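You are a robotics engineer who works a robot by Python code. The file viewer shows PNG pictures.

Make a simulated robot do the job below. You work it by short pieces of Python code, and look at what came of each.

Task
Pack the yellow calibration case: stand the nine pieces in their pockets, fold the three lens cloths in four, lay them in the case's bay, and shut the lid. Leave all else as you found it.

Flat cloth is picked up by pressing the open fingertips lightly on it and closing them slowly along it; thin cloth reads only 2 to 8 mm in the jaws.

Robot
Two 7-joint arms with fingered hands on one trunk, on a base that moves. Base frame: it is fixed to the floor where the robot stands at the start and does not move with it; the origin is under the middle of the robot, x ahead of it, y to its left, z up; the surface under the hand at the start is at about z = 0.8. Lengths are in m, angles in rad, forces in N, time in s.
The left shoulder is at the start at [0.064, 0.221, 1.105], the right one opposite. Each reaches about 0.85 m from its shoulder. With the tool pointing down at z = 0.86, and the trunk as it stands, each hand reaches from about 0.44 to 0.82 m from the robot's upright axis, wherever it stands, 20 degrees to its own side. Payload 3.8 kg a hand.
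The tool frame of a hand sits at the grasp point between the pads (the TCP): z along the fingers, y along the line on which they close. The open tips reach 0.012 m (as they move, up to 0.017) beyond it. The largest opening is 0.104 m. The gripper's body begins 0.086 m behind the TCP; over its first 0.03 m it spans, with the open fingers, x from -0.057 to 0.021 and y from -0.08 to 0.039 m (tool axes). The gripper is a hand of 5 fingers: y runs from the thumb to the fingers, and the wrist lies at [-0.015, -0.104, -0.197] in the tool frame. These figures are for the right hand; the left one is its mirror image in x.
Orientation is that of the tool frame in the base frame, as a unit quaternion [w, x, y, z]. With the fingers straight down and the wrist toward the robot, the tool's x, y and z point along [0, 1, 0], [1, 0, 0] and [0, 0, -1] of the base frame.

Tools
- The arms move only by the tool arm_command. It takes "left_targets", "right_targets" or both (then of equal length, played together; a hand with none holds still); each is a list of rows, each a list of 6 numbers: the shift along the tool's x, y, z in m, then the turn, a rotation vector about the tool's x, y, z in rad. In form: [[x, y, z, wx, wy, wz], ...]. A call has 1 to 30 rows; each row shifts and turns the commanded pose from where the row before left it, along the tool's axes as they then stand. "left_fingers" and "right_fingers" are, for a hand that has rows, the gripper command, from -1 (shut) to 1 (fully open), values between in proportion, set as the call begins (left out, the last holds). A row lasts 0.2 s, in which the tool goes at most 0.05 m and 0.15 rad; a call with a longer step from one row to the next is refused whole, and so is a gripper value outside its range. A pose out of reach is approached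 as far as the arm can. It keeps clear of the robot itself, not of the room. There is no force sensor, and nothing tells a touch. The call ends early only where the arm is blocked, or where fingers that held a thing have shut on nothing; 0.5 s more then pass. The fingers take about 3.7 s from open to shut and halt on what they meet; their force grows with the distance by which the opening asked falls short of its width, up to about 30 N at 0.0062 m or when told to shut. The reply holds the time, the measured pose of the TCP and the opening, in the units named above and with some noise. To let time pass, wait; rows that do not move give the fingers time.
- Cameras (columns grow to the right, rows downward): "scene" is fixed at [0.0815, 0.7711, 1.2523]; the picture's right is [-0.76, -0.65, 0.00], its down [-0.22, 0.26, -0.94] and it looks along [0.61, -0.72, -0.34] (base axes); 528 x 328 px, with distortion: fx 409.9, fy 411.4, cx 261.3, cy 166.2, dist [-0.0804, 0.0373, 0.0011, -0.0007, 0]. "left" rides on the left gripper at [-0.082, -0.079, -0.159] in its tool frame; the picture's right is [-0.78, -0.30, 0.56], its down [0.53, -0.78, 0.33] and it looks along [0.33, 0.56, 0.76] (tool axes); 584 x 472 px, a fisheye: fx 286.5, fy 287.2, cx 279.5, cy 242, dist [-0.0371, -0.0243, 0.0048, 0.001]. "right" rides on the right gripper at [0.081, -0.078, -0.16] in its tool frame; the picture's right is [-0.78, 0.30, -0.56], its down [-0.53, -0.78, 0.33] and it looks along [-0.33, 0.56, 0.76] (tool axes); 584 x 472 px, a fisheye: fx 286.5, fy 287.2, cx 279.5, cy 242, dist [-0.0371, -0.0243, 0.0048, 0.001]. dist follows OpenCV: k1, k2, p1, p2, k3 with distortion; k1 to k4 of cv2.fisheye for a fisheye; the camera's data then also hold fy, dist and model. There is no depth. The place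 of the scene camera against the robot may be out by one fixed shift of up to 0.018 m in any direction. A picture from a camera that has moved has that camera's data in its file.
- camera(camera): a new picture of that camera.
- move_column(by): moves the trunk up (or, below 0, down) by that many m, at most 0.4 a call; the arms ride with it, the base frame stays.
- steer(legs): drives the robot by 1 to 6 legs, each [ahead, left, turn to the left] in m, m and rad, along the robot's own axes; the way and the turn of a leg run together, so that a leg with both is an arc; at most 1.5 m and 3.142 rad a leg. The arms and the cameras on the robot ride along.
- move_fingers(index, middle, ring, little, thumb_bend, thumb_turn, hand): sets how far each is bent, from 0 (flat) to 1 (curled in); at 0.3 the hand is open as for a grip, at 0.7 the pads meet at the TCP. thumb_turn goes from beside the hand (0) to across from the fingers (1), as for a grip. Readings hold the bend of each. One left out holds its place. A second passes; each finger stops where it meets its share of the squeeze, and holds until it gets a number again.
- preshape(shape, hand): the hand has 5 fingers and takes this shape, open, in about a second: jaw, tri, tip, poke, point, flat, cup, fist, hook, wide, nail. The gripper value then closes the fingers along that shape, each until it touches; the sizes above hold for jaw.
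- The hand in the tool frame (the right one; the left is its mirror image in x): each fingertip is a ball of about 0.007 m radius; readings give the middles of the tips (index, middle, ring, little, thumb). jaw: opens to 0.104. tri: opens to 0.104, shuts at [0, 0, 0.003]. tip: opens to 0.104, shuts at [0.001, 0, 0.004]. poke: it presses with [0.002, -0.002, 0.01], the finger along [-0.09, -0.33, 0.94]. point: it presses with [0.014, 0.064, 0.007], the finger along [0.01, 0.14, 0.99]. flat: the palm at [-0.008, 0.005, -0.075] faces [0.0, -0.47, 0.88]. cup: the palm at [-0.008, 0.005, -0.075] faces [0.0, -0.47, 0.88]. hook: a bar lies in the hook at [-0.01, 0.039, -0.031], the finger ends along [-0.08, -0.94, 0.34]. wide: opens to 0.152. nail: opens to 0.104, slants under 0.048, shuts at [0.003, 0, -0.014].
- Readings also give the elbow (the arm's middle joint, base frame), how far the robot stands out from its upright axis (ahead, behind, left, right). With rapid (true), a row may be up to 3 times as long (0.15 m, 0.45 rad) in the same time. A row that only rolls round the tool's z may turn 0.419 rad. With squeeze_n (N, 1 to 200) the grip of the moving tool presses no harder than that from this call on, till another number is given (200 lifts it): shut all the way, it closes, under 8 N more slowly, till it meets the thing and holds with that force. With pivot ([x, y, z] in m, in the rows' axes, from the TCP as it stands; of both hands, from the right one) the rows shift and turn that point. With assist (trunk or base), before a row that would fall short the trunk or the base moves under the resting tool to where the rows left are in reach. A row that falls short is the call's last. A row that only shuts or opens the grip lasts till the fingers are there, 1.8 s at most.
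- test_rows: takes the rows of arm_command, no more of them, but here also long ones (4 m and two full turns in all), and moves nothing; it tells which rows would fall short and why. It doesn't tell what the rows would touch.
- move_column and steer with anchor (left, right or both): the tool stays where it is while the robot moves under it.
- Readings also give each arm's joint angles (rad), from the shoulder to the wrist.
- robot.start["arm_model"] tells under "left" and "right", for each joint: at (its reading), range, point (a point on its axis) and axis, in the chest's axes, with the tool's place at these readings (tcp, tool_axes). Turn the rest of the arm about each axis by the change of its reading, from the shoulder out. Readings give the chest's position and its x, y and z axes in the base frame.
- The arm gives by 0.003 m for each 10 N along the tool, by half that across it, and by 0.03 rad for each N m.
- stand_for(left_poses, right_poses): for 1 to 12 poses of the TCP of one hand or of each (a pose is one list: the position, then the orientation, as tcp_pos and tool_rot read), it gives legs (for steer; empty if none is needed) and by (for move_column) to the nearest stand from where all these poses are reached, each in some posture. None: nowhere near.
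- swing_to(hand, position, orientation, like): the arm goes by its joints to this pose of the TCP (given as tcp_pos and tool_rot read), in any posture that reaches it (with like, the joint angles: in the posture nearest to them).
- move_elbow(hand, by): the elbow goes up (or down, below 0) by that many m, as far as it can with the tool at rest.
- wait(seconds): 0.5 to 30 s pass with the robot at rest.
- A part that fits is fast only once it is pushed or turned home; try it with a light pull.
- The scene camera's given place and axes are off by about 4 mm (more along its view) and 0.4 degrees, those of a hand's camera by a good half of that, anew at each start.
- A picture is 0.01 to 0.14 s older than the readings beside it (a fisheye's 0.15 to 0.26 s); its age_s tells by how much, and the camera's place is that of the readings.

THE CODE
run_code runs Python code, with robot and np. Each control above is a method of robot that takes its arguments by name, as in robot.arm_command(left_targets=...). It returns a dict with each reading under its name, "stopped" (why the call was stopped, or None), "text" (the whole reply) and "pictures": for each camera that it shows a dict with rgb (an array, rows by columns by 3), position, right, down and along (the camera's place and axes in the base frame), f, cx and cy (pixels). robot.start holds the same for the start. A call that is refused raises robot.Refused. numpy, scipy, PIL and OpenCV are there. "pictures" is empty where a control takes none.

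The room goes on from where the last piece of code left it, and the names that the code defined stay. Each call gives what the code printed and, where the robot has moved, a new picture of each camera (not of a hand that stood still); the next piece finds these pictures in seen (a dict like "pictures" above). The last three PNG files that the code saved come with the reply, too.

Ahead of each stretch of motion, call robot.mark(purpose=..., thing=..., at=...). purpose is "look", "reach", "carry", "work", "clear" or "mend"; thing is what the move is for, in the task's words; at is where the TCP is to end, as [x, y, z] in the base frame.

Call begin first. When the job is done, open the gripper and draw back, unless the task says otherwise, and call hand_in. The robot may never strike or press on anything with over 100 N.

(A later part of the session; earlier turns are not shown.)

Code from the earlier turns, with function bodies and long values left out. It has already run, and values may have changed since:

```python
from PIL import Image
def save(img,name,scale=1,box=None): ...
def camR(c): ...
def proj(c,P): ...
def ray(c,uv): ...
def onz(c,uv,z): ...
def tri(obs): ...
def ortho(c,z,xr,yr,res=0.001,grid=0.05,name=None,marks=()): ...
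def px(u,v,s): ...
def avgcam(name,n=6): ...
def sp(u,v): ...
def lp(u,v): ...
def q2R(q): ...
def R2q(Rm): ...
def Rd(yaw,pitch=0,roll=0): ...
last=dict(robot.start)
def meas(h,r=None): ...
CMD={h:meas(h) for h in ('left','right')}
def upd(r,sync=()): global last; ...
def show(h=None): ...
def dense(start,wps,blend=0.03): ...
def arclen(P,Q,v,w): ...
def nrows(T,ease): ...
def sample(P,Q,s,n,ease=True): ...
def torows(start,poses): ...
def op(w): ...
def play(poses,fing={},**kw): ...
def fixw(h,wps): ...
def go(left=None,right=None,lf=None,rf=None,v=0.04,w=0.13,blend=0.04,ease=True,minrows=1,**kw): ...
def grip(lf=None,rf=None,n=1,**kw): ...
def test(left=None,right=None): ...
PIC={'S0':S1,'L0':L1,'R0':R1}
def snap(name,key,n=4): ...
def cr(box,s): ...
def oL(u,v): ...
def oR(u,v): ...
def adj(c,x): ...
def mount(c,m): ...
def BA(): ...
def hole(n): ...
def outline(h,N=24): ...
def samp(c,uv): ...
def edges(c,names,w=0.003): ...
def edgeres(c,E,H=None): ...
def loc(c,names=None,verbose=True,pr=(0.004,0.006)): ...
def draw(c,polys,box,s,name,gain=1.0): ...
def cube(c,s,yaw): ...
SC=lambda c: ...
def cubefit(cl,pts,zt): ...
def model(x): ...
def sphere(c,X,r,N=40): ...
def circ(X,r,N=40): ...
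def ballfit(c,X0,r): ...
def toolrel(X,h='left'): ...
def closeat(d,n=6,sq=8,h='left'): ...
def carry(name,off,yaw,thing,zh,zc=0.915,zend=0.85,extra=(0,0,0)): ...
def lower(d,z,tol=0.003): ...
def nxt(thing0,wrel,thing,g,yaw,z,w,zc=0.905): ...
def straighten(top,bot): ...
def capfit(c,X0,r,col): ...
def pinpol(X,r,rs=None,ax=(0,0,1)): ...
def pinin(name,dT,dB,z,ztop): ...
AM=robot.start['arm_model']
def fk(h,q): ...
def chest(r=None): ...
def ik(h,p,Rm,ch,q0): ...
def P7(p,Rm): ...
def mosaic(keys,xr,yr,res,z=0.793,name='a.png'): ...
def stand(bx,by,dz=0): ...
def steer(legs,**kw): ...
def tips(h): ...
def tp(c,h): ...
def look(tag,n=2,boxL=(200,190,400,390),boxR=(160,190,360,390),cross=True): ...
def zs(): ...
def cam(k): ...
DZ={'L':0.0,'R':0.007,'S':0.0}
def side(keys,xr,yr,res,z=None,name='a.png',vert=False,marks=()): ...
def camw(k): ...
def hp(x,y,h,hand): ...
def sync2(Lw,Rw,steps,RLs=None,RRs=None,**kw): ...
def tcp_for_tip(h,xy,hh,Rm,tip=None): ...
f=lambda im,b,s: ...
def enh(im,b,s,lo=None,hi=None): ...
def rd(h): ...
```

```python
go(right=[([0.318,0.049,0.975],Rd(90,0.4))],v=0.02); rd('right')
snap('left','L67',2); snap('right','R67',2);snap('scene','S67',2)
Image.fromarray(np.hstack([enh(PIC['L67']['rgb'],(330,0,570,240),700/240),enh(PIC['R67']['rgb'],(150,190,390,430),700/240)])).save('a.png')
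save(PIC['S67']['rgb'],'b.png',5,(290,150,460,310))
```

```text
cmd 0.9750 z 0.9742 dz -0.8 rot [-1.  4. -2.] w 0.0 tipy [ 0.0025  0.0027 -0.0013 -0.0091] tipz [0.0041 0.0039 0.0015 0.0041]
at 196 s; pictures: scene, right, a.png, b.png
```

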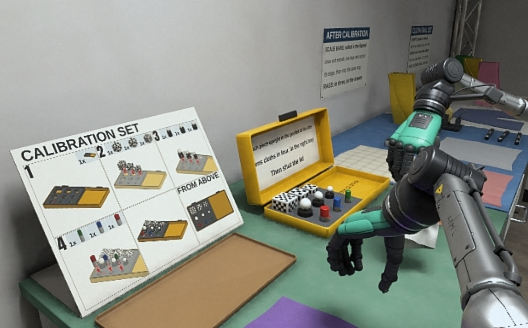

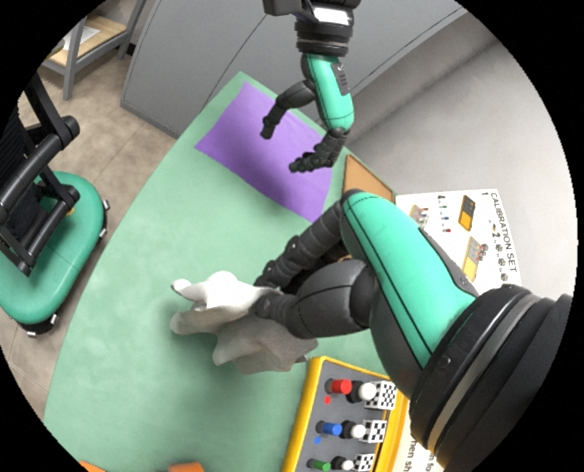

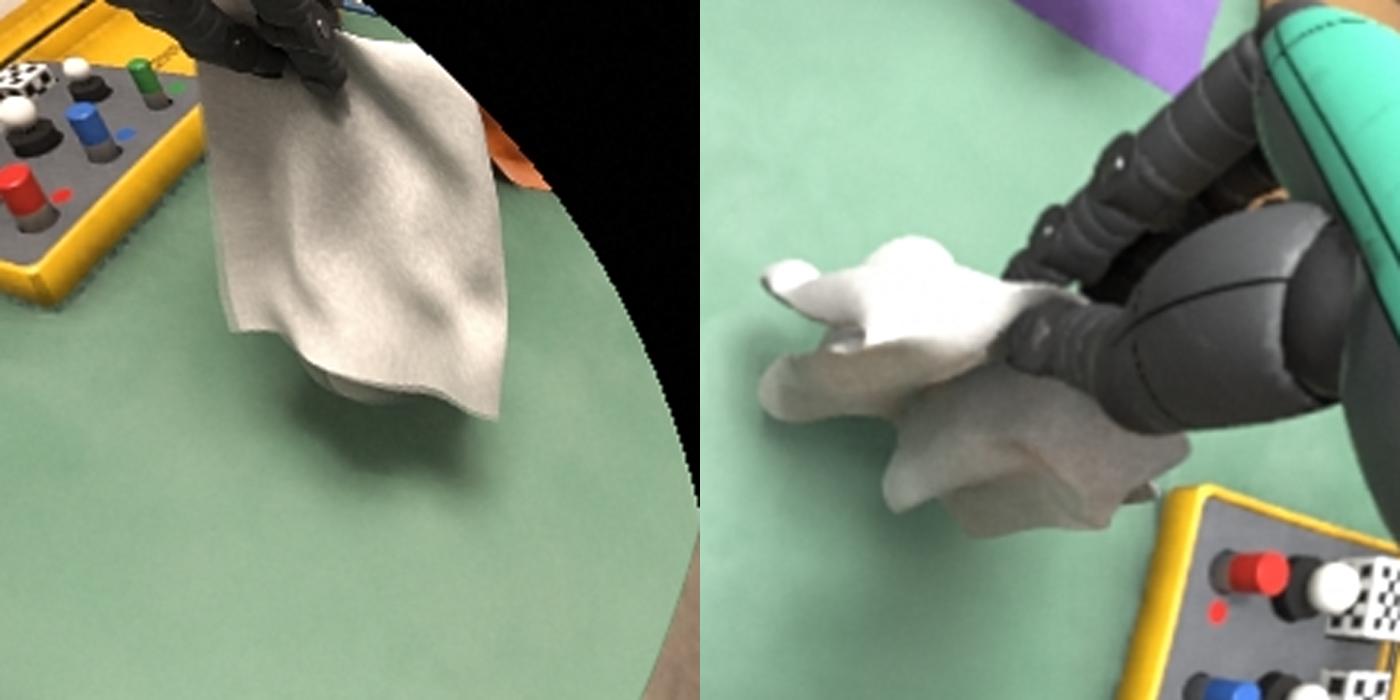

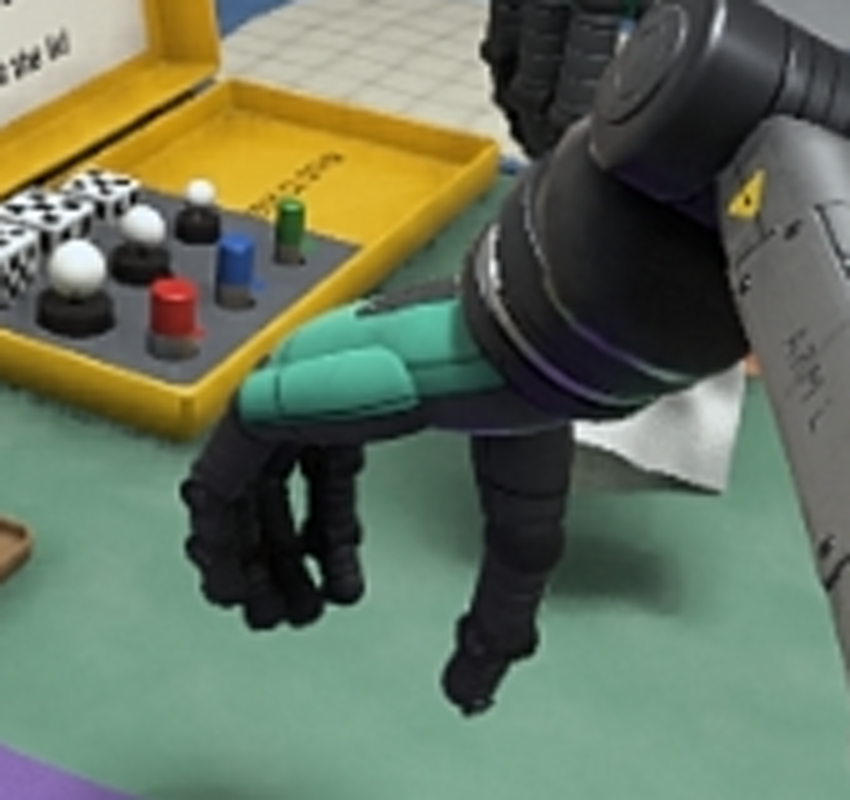

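```python
print(last['robot x, y, heading'], {k:v for k,v in last.items() if 'stand' in k or 'chest' in k})
poses=[P7([0.60,-0.30,0.96],Rd(94)),P7([0.60,-0.15,0.83],Rd(94))]
r=robot.stand_for(right_poses=poses); print(r['text'][:600])
```

```text
[-0.186, 0.1154, -0.007] {'stands out': [0.58, 0.37, 0.54, 0.46], 'chest position': [-0.1643, 0.1118, 1.113], 'chest axes': [[0.9821, -0.0013, -0.1884], [0.0013, 1.0, -0.0001], [0.1884, -0.0002, 0.9821]]}
legs: [[0.225, -0.15, 0.0], [0.0, 0.0, 0.262]]
by: 0.0
at 196 s; pictures: scene
```

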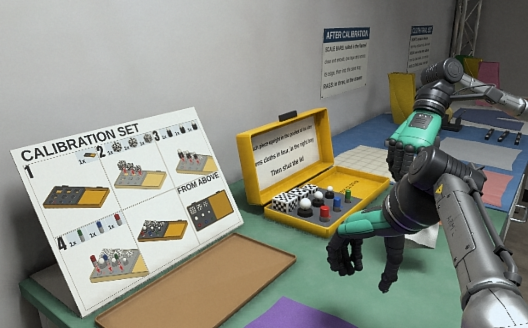

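```python
qs=[1.3,0.8,-1.2,1.8,1.0,-1.1,0.6]
for bx,by in [(-0.186,-0.1),(-0.16,-0.1),(-0.14,-0.1),(-0.12,-0.1),(-0.14,-0.05),(-0.14,-0.15)]:
    out=[]
    for p,y in [([0.665,-0.205,0.835],4),([0.55,-0.205,0.93],4),([0.28,by-0.1,0.82],15),([0.25,by-0.1,0.82],15),([0.32,by,0.82],90)]:
        q,e,el=ik('right',p,Rd(y),stand(bx,by),qs); out.append((round(e,1),round(q[3],2)))
    print(bx,by,out)
print(AM['right']['range'])
```

```text
-0.186 -0.1 [(np.float64(54.5), np.float64(0.19)), (np.float64(0.0), np.float64(0.96)), (np.float64(0.0), np.float64(2.23)), (np.float64(0.0), np.float64(2.33)), (np.float64(0.0), np.float64(1.57))]
-0.16 -0.1 [(np.float64(34.7), np.float64(0.19)), (np.float64(0.0), np.float64(1.16)), (np.float64(0.0), np.float64(2.32)), (np.float64(0.0), np.float64(2.42)), (np.float64(0.0), np.float64(1.69))]
-0.14 -0.1 [(np.float64(19.7), np.float64(0.19)), (np.float64(0.0), np.float64(1.29)), (np.float64(0.0), np.float64(2.39)), (np.float64(4.7), np.float64(2.46)), (np.float64(0.0), np.float64(1.78))]
-0.12 -0.1 [(np.float64(5.0), np.float64(0.19)), (np.float64(0.0), np.float64(1.4)), (np.float64(0.0), np.float64(2.45)), (np.float64(18.6), np.float64(2.46)), (np.float64(0.0), np.float64(1.87))]
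-0.14 -0.05 [(np.float64(15.7), np.float64(0.19)), (np.float64(0.0), np.float64(1.33)), (np.float64(0.0), np.float64(2.39)), (np.float64(4.7), np.float64(2.46)), (np.float64(0.0), np.float64(1.78))]
-0.14 -0.15 [(np.float64(26.6), np.float64(0.19)), (np.float64(0.0), np.float64(1.22)), (np.float64(0.0), np.float64(2.39)), (np.float64(4.7), np.float64(2.46)), (np.float64(0.0), np.float64(1.78))]
[[-1.15192, 2.96706], [-0.40143, 2.56563], [-2.56563, 2.56563], [0.03491, 2.51327], [-2.86234, 2.86234], [-2.00713, 2.00713], [-3.00197, 3.00197]]
at 196 s; pictures: none, as the robot has not moved
```

```python
robot.mark(purpose='carry',thing='white lens cloth',at=[0.66,-0.205,0.83])
steer([[0.10,-0.195,0.007]])
show()
snap('left','L68',2); snap('right','R68',2);snap('scene','S68',2)
side(['L68','R68'],(0.18,0.76),(-0.40,0.02),0.0006,name='a.png')
```

```text
None [-0.0917, -0.0809, 0.004]
left p [0.3999 0.0769 0.9   ] yaw -14.8 z [-0.0004 -0.0028 -1.    ] w 0.0401 err mm [0. 0. 0.] rot [0. 0. 0.] q [1.421, 1.126, -1.234, 2.227, 0.995, -1.236, 0.866] elb [0.1189, 0.3909, 1.0649]
right p [ 0.4186 -0.1443  0.9732] yaw 90.5 z [-0.004  0.006 -1.   ] w 0.0 err mm [0. 0. 0.] rot [0. 0. 0.] q [1.515, 0.689, -1.063, 1.646, 1.805, -1.414, -0.656] elb [0.2141, -0.4689, 1.0609]
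t 198.3 stopped None chest [-0.0635, -0.0834, 1.1129] base [-0.0917, -0.0809, 0.004]
at 200 s; pictures: scene, right, left, a.png
```

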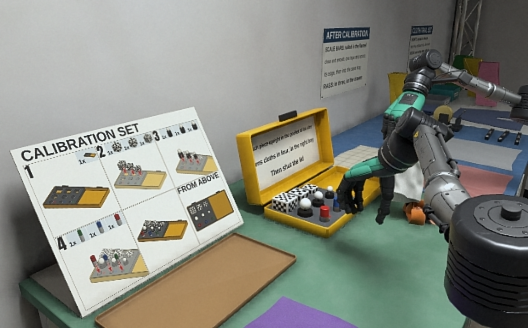

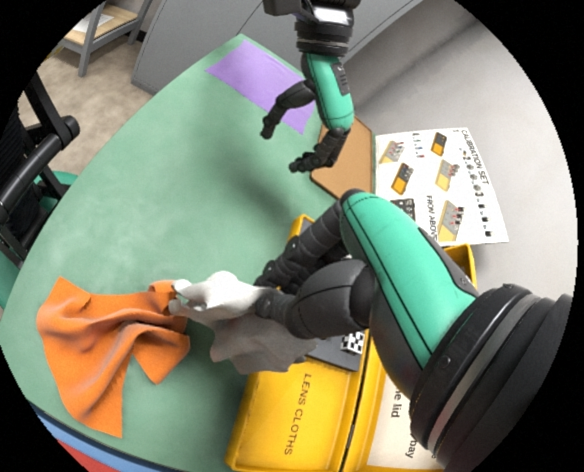

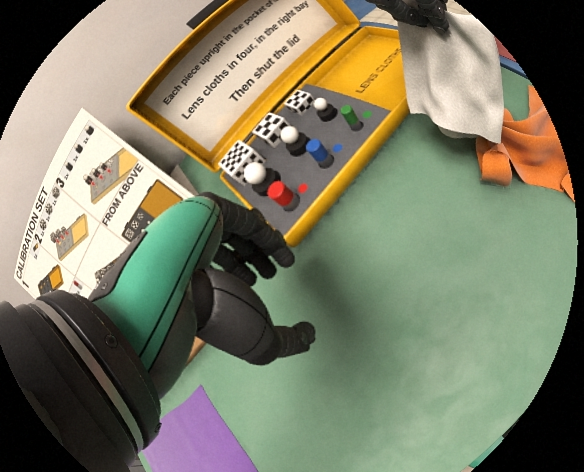

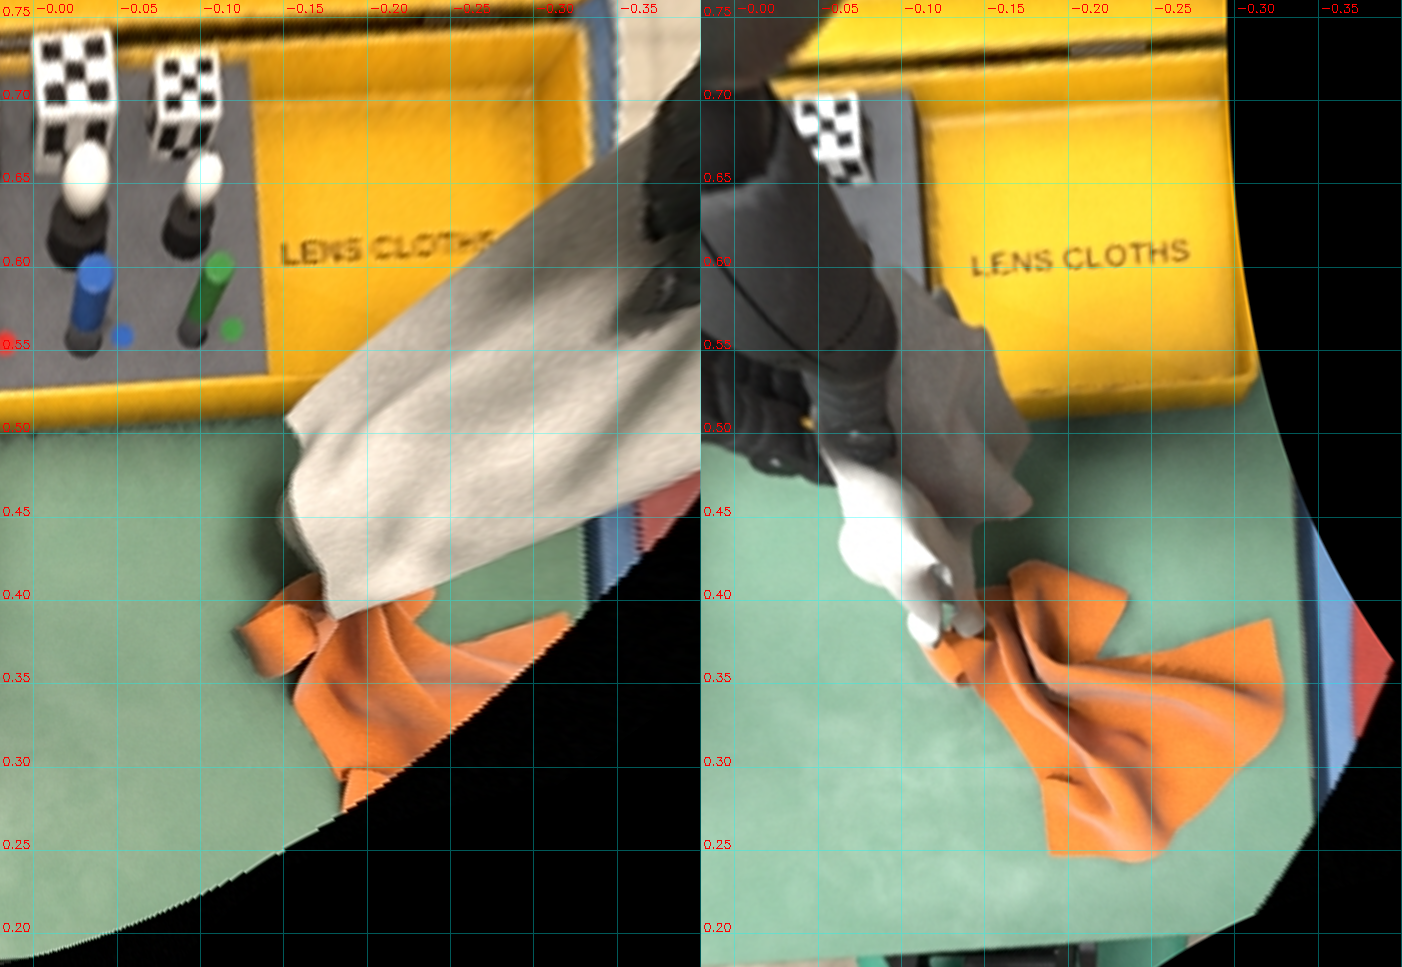

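```python
L=camw('L68'); Rr=camw('R68')
Image.fromarray(np.hstack([enh(PIC['L68']['rgb'],(380,0,540,160),5),enh(PIC['R68']['rgb'],(160,240,320,400),5)])).save('a.png')
print(tri([(L,(499.5,142)),(Rr,(173,286))]))
for uv in [(410,113),(455,138)]:
    v=ray(L,uv); t=(-0.135-L['position'][1])/v[1]; print(L['position']+v*t)
path=[([0.44,-0.19,0.965],Rd(30)),([0.47,-0.212,0.945],Rd(4)),([0.55,-0.207,0.918],Rd(4)),([0.61,-0.203,0.872],Rd(4)),([0.648,-0.200,0.838],Rd(4))]
print(test(right=path)['text'][:500])
```

```text
(array([ 0.3687, -0.1374,  0.8517]), [1.2, 1.1])
[ 0.4896 -0.135   0.8186]
[ 0.4254 -0.135   0.817 ]
every row is in reach
right fingertips at the last pose, as now bent (base frame): [[0.65, -0.193, 0.835], [0.651, -0.211, 0.835], [0.648, -0.228, 0.838], [0.652, -0.242, 0.851], [0.64, -0.201, 0.835]]
at 200 s; pictures: scene, a.png
```

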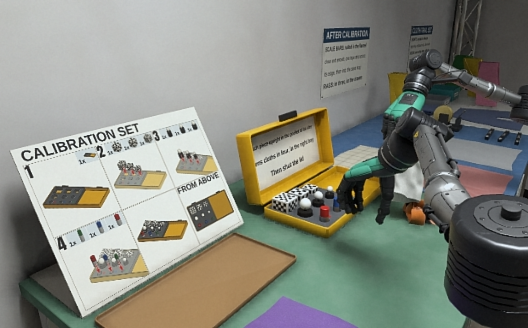

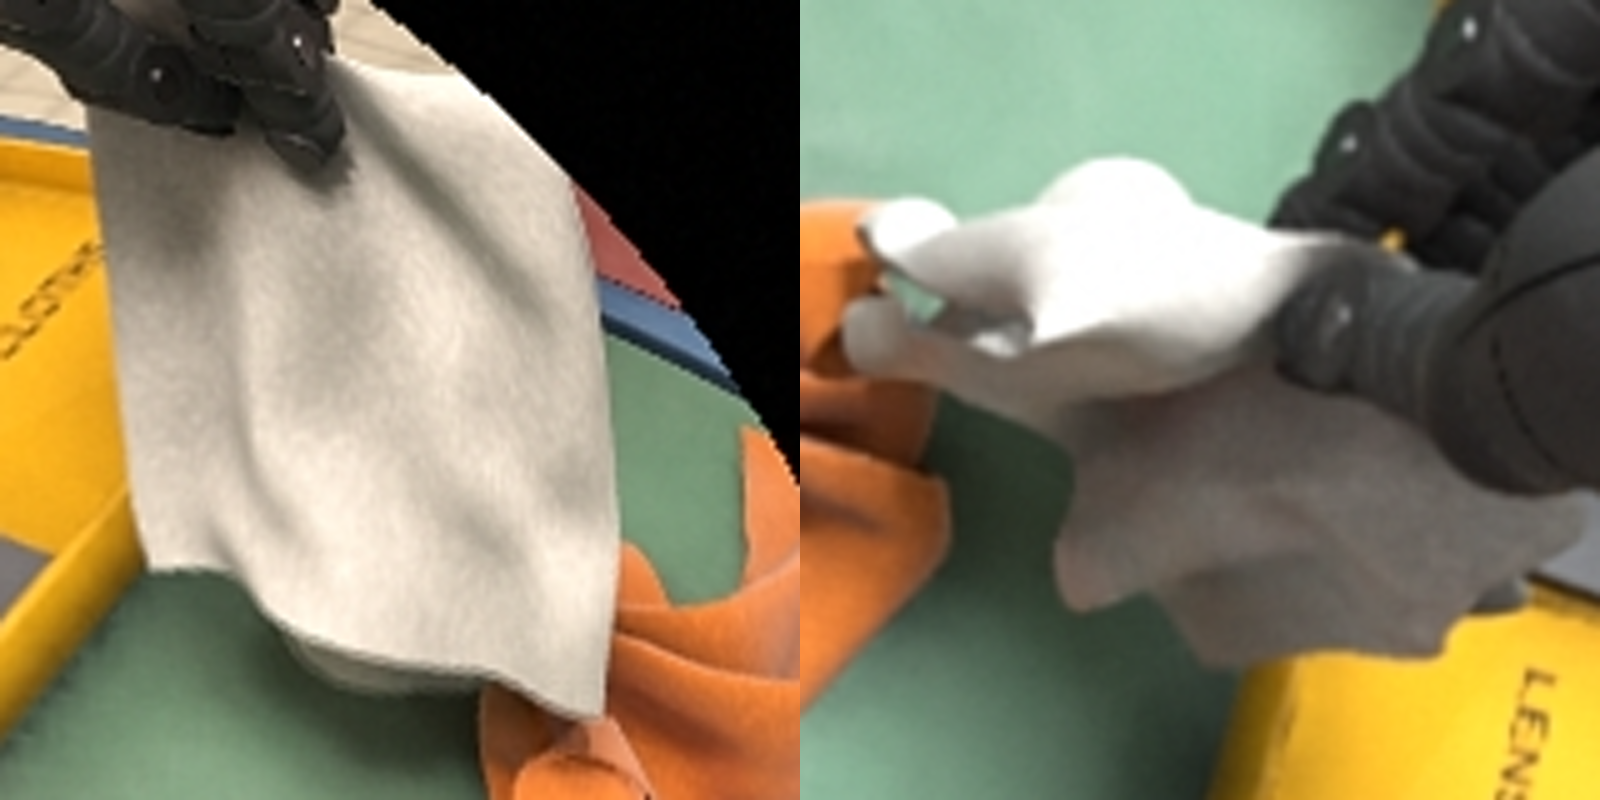

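```python
robot.mark(purpose='carry',thing='white lens cloth',at=[0.648,-0.200,0.838])
path=[([0.44,-0.195,0.968],Rd(25)),([0.478,-0.212,0.94],Rd(4)),([0.55,-0.207,0.917],Rd(4)),([0.61,-0.203,0.872],Rd(4)),([0.645,-0.200,0.840],Rd(4))]
go(right=path,v=0.018,w=0.12,blend=0.03)
show('right')
snap('left','L69',3); snap('right','R69',3);snap('scene','S69',2)
Image.fromarray(np.hstack([enh(PIC['L69']['rgb'],(310,0,470,160),5),enh(PIC['R69']['rgb'],(120,200,400,472),800/272)[:800]])).save('a.png')
```

```text
right p [ 0.6438 -0.1989  0.8414] yaw 4.1 z [ 0.0015 -0.0014 -1.    ] w 0.0 err mm [-1.2  1.1  1.4] rot [-0.001 -0.001  0.002] q [1.504, 0.365, -1.295, 0.986, 0.918, -1.035, 0.613] elb [0.252, -0.3798, 1.0421]
t 205.0 stopped None chest [-0.0641, -0.0819, 1.1128] base [-0.0919, -0.0805, 0.004]
at 205 s; pictures: scene, right, a.png
```

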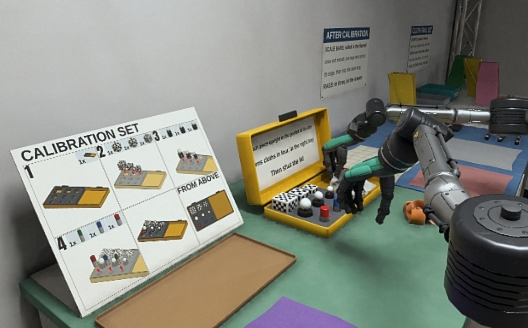

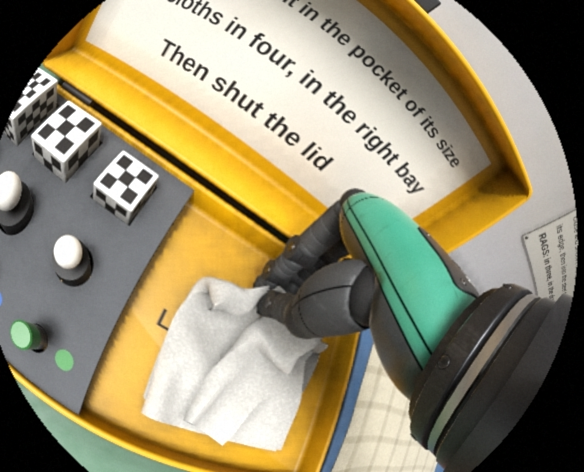

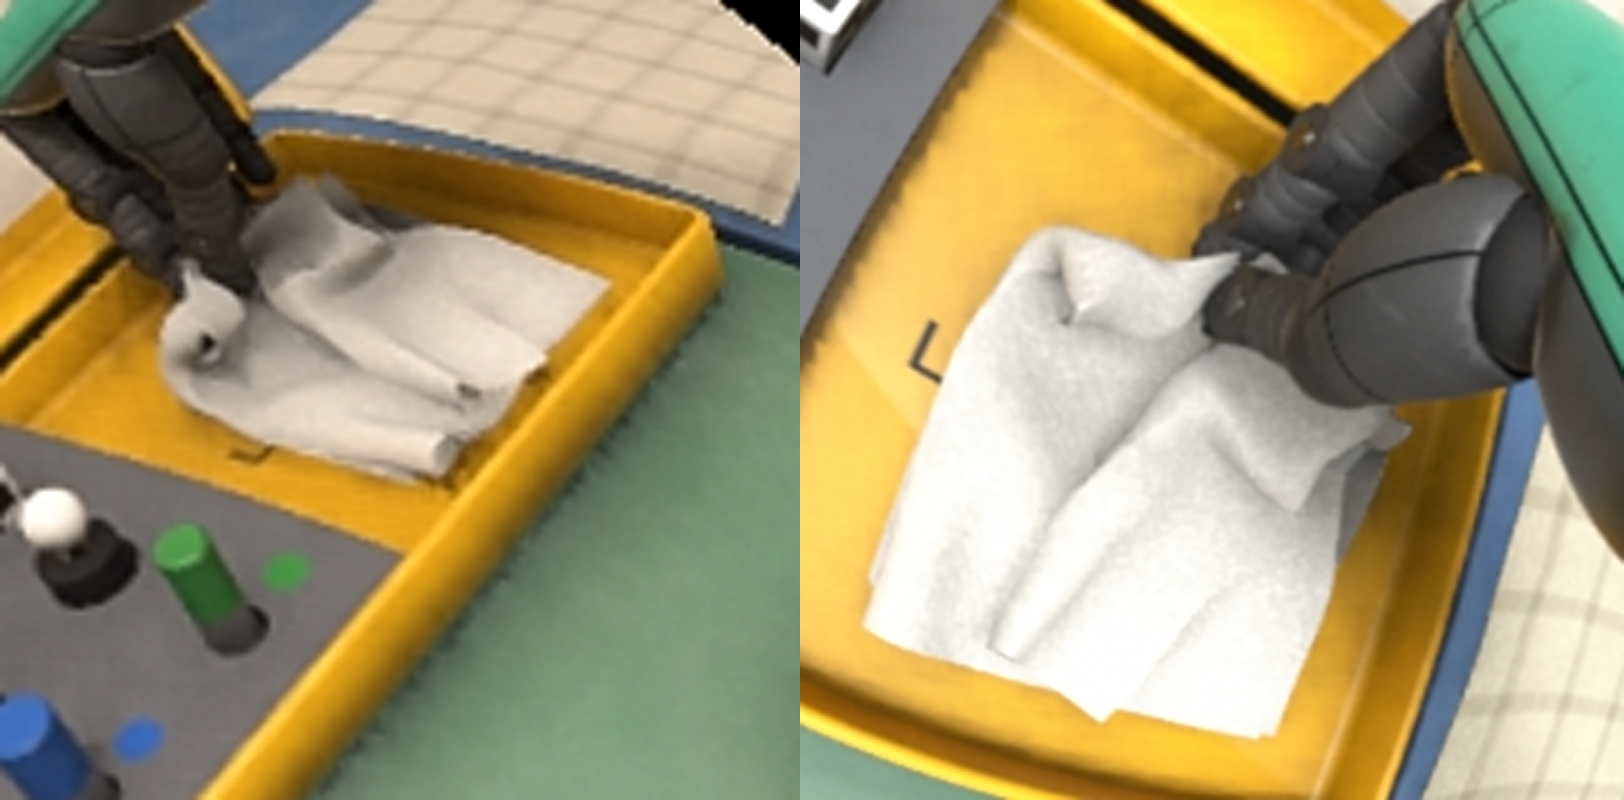

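```python
robot.mark(purpose='clear',thing='white lens cloth',at=[0.62,-0.20,0.90])
sync2(None,[[0.652,-0.200,0.840],[0.664,-0.199,0.846],[0.670,-0.199,0.858]],[3,3,2],rf=op(0.022))
go(right=[[0.665,-0.20,0.88],[0.63,-0.205,0.91]],v=0.03,blend=0.015)
show('right')
snap('left','L70',3); snap('right','R70',3);snap('scene','S70',2)
Image.fromarray(np.hstack([enh(PIC['L70']['rgb'],(310,0,470,160),5),enh(PIC['R70']['rgb'],(150,200,350,400),4)])).save('a.png')
```

```text
right p [ 0.6286 -0.2044  0.9106] yaw 4.0 z [ 0.0043 -0.0013 -1.    ] w 0.0224 err mm [-1.4  0.6  0.6] rot [-0.001 -0.004 -0.   ] q [1.595, 0.447, -1.271, 1.141, 0.963, -1.176, 0.639] elb [0.249, -0.403, 1.068]
t 208.2 stopped None chest [-0.0639, -0.0819, 1.1125] base [-0.0919, -0.0805, 0.004]
at 208 s; pictures: scene, right, a.png
```

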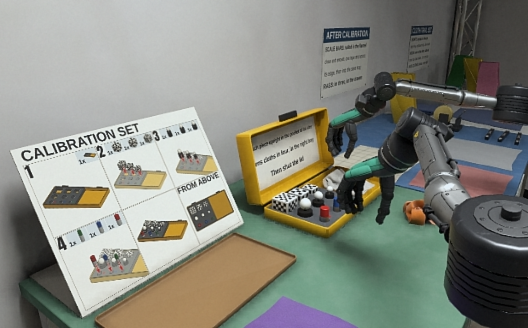

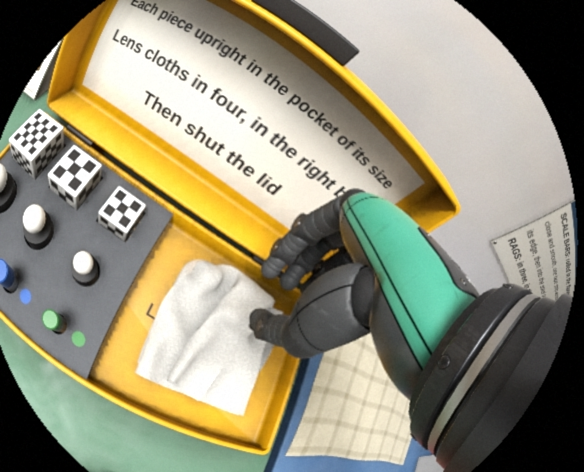

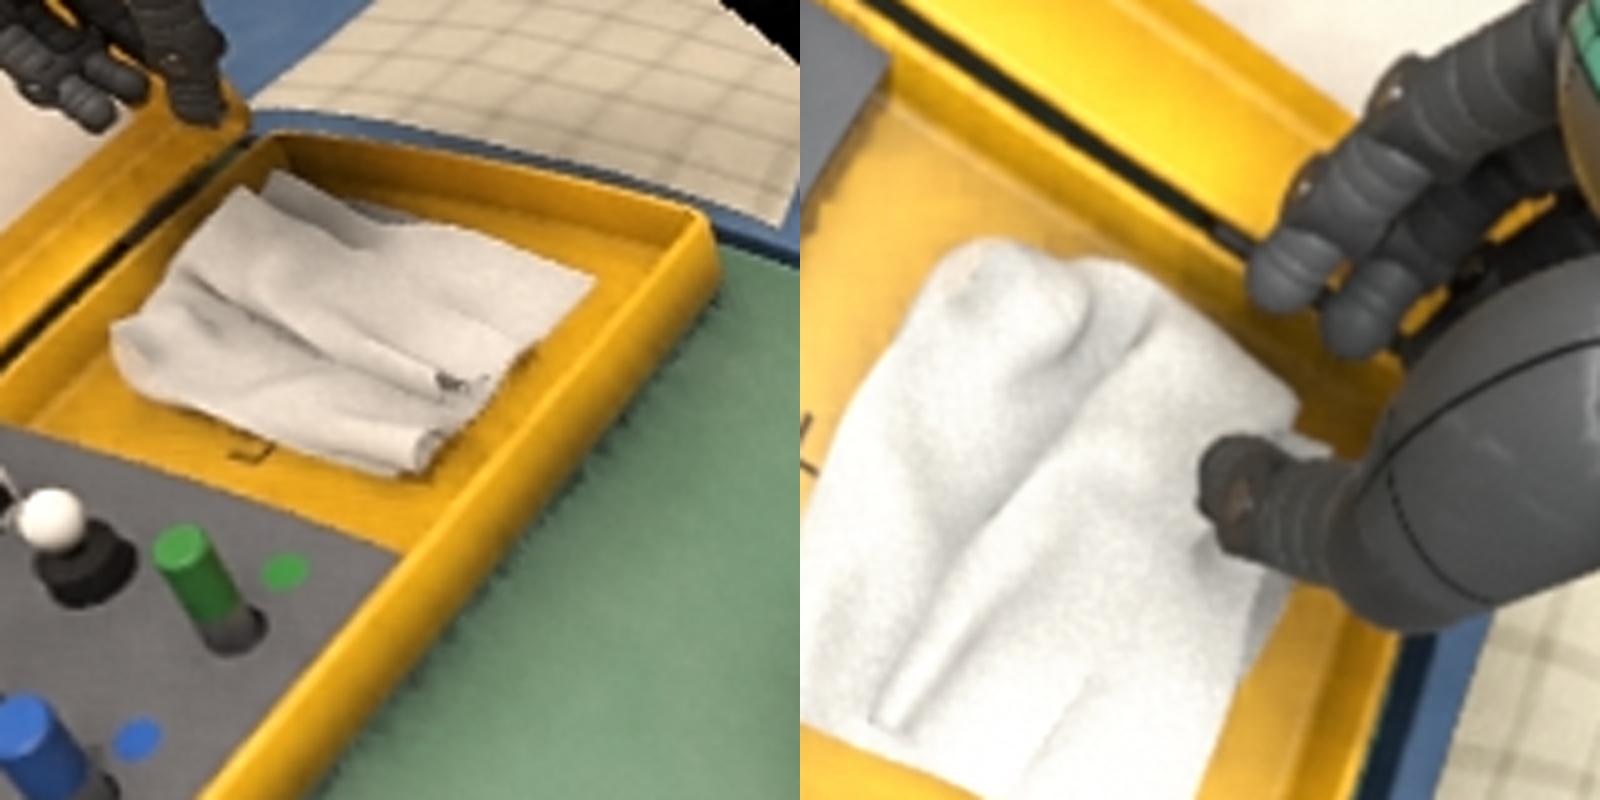

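```python
ims=[ortho(cam(k),0.812+DZ[k[0]],(0.49,0.72),(-0.31,-0.09),0.0003) for k in ('L70','R70')]
ims=[np.clip((i.astype(float)-90)*255/165,0,255).astype(np.uint8) for i in ims]
Image.fromarray(np.hstack(ims)).save('a.png')
```

```text
at 208 s; pictures: a.png
```

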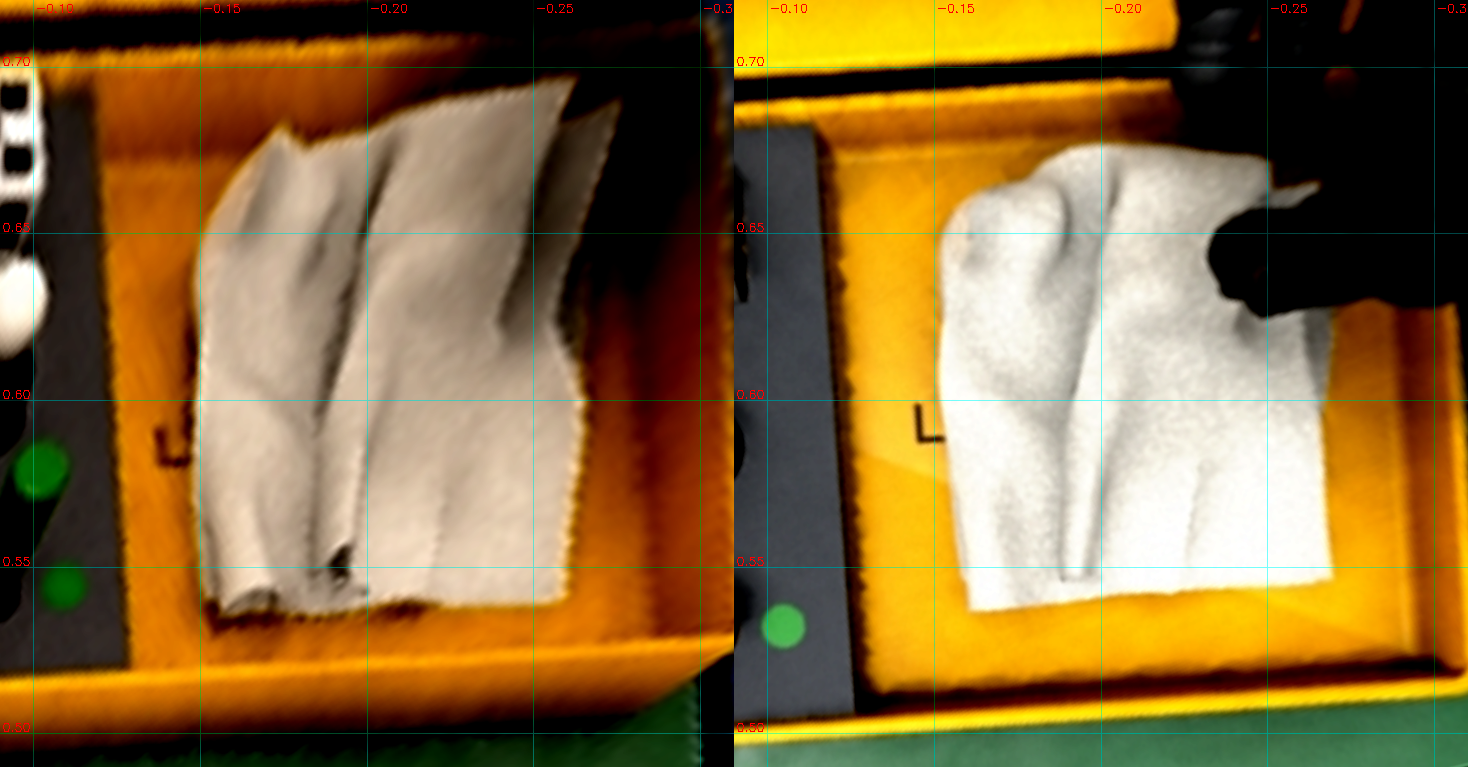

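```python
Rm=Rd(4,6); th=np.array(last['right_fingertips'][4]); print(th)
def thp(x,y,z): return np.array([x,y,z-0.004])-Rm@th   # z: equivalent upright TCP height
robot.mark(purpose='mend',thing='white lens cloth',at=list(thp(0.557,-0.178,0.83)))
go(right=[(thp(0.563,-0.179,0.865),Rm),(thp(0.557,-0.178,0.832),Rm)],v=0.025,blend=0.015); rd('right')
d0=meas('right')[0][2]-CMD['right'][0][2]
for z in (0.8295,0.827,0.825):
    play({'right':[(thp(0.557,-0.178,z),Rm)]}); rd('right')
    if meas('right')[0][2]-CMD['right'][0][2]-d0>0.0009: break
print(z, tips('right'))
snap('left','L71',3); snap('right','R71',3)
Image.fromarray(np.hstack([enh(PIC['L71']['rgb'],(310,0,470,160),5),enh(PIC['R71']['rgb'],(170,200,370,400),4)])).save('a.png')
```

```text
[ 0.0003 -0.0187  0.0034]
cmd 0.8333 z 0.8342 dz 0.9 rot [-0.  2.  2.] w 0.0224 tipy [ 0.0181  0.0184  0.0194 -0.0187] tipz [0.0035 0.0038 0.0017 0.0034]
cmd 0.8308 z 0.8320 dz 1.2 rot [3. 2. 2.] w 0.0224 tipy [ 0.0181  0.0184  0.0194 -0.0187] tipz [0.0035 0.0038 0.0017 0.0034]
cmd 0.8283 z 0.8298 dz 1.5 rot [3. 2. 2.] w 0.0224 tipy [ 0.0181  0.0184  0.0194 -0.0187] tipz [0.0035 0.0038 0.0017 0.0034]
cmd 0.8263 z 0.8294 dz 3.1 rot [1. 3. 2.] w 0.0226 tipy [ 0.0181  0.0184  0.0194 -0.0187] tipz [0.0035 0.0038 0.0017 0.0034]
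0.825 [[ 0.5916 -0.1695  0.8278]
 [ 0.5931 -0.1863  0.8275]
 [ 0.595  -0.2032  0.8296]
 [ 0.5963 -0.2174  0.8447]
 [ 0.5555 -0.1775  0.8241]]
at 212 s; pictures: scene, right, a.png
```

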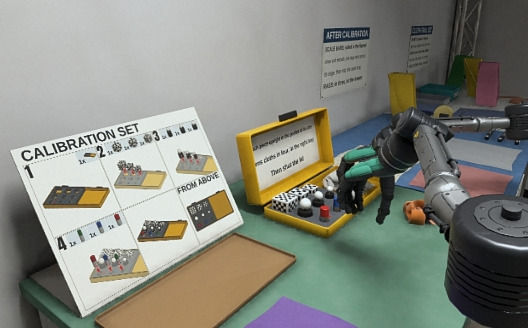

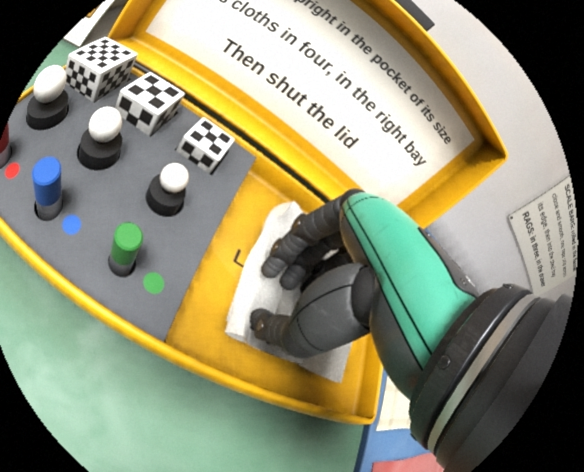

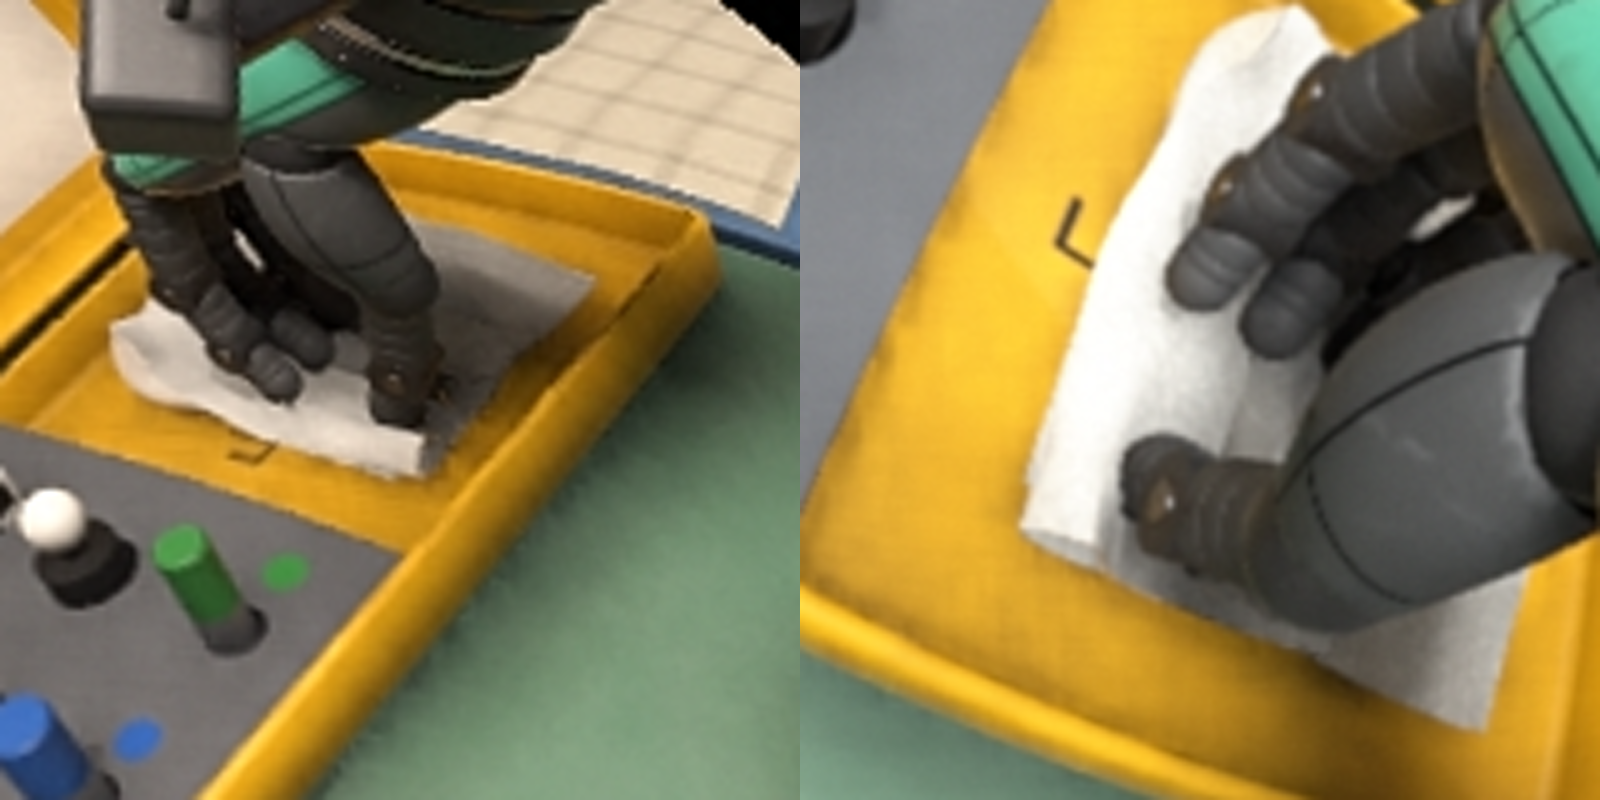

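```python
play({'right':[(thp(0.557,-0.178,0.8305),Rm)]+[(thp(0.557+0.0005*i,-0.178-0.006*i,0.8305),Rm) for i in range(1,6)]}); rd('right')
snap('left','L72',3); snap('right','R72',3)
Image.fromarray(np.hstack([enh(PIC['L72']['rgb'],(310,0,470,160),5),enh(PIC['R72']['rgb'],(170,200,370,400),4)])).save('a.png')
```

```text
cmd 0.8318 z 0.8329 dz 1.1 rot [1. 3. 2.] w 0.0226 tipy [ 0.0181  0.0184  0.0194 -0.0187] tipz [0.0035 0.0038 0.0017 0.0034]
at 214 s; pictures: scene, right, a.png
```

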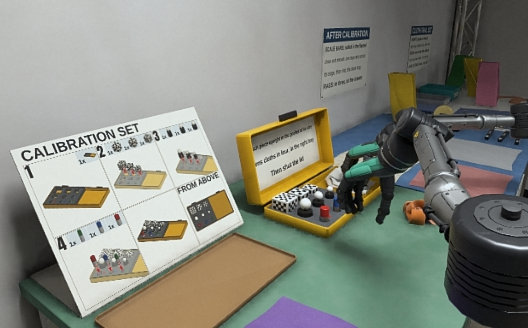

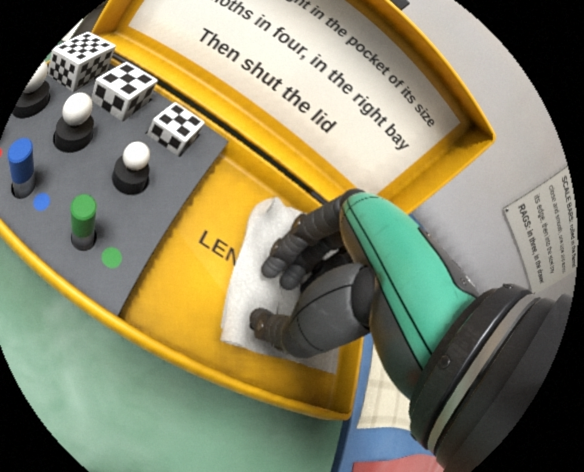

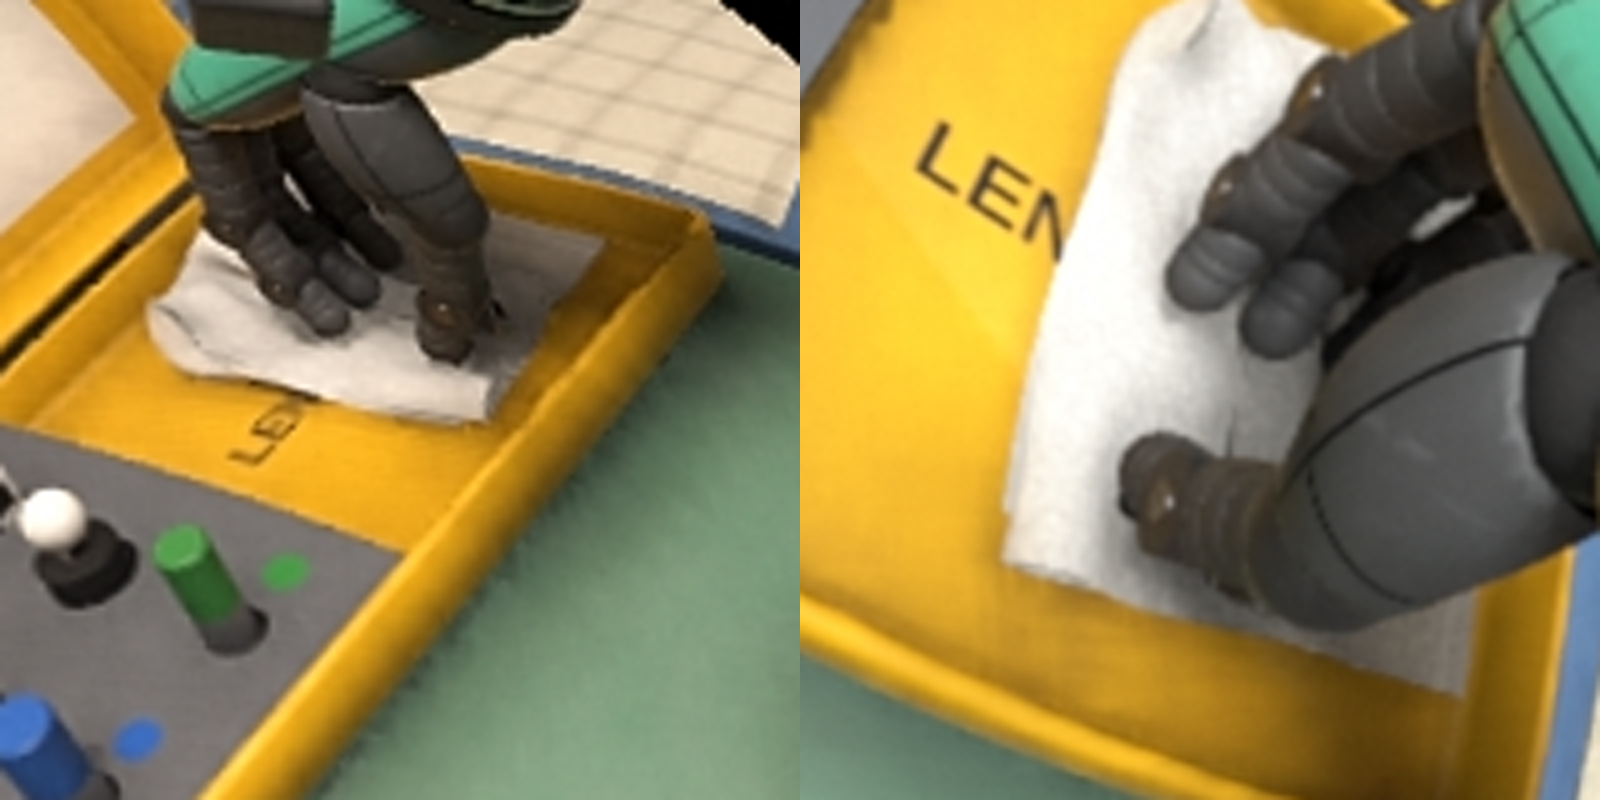

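```python
print(test(right=[([0.575,-0.205,0.86],Rd(10,3)),([0.562,-0.198,0.86],Rd(94,-3)),([0.562,-0.198,0.83],Rd(94,-3))])['text'][:500])
```

```text
every row is in reach
right fingertips at the last pose, as now bent (base frame): [[0.554, -0.18, 0.826], [0.571, -0.179, 0.826], [0.588, -0.176, 0.829], [0.601, -0.173, 0.843], [0.562, -0.216, 0.829]]
at 214 s; pictures: scene
```

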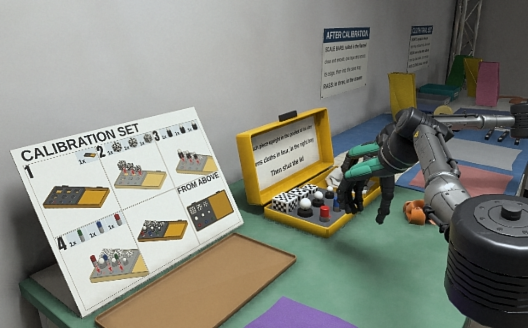

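```python
robot.mark(purpose='mend',thing='white lens cloth',at=[0.562,-0.198,0.83])
go(right=[([0.576,-0.207,0.856],Rd(6,5)),([0.562,-0.198,0.862],Rd(94,-3))],v=0.025,w=0.14,blend=0.01,rf=op(0.013)); rd('right')
snap('left','L73',3); snap('right','R73',3)
ims=[ortho(cam(k),0.812+DZ[k[0]],(0.49,0.72),(-0.31,-0.09),0.0003,marks=list(tips('right'))) for k in ('L73','R73')]
ims=[np.clip((i.astype(float)-40)*255/215,0,255).astype(np.uint8) for i in ims]
Image.fromarray(np.hstack(ims)).save('a.png')
Image.fromarray(np.hstack([enh(PIC['L73']['rgb'],(310,0,470,160),5),enh(PIC['R73']['rgb'],(190,220,390,420),4)])).save('b.png')
```

```text
cmd 0.8620 z 0.8638 dz 1.8 rot [ 2. -2.  2.] w 0.0126 tipy [ 0.013   0.014   0.0144 -0.0139] tipz [0.0048 0.0034 0.0014 0.0032]
at 217 s; pictures: scene, right, a.png, b.png
```

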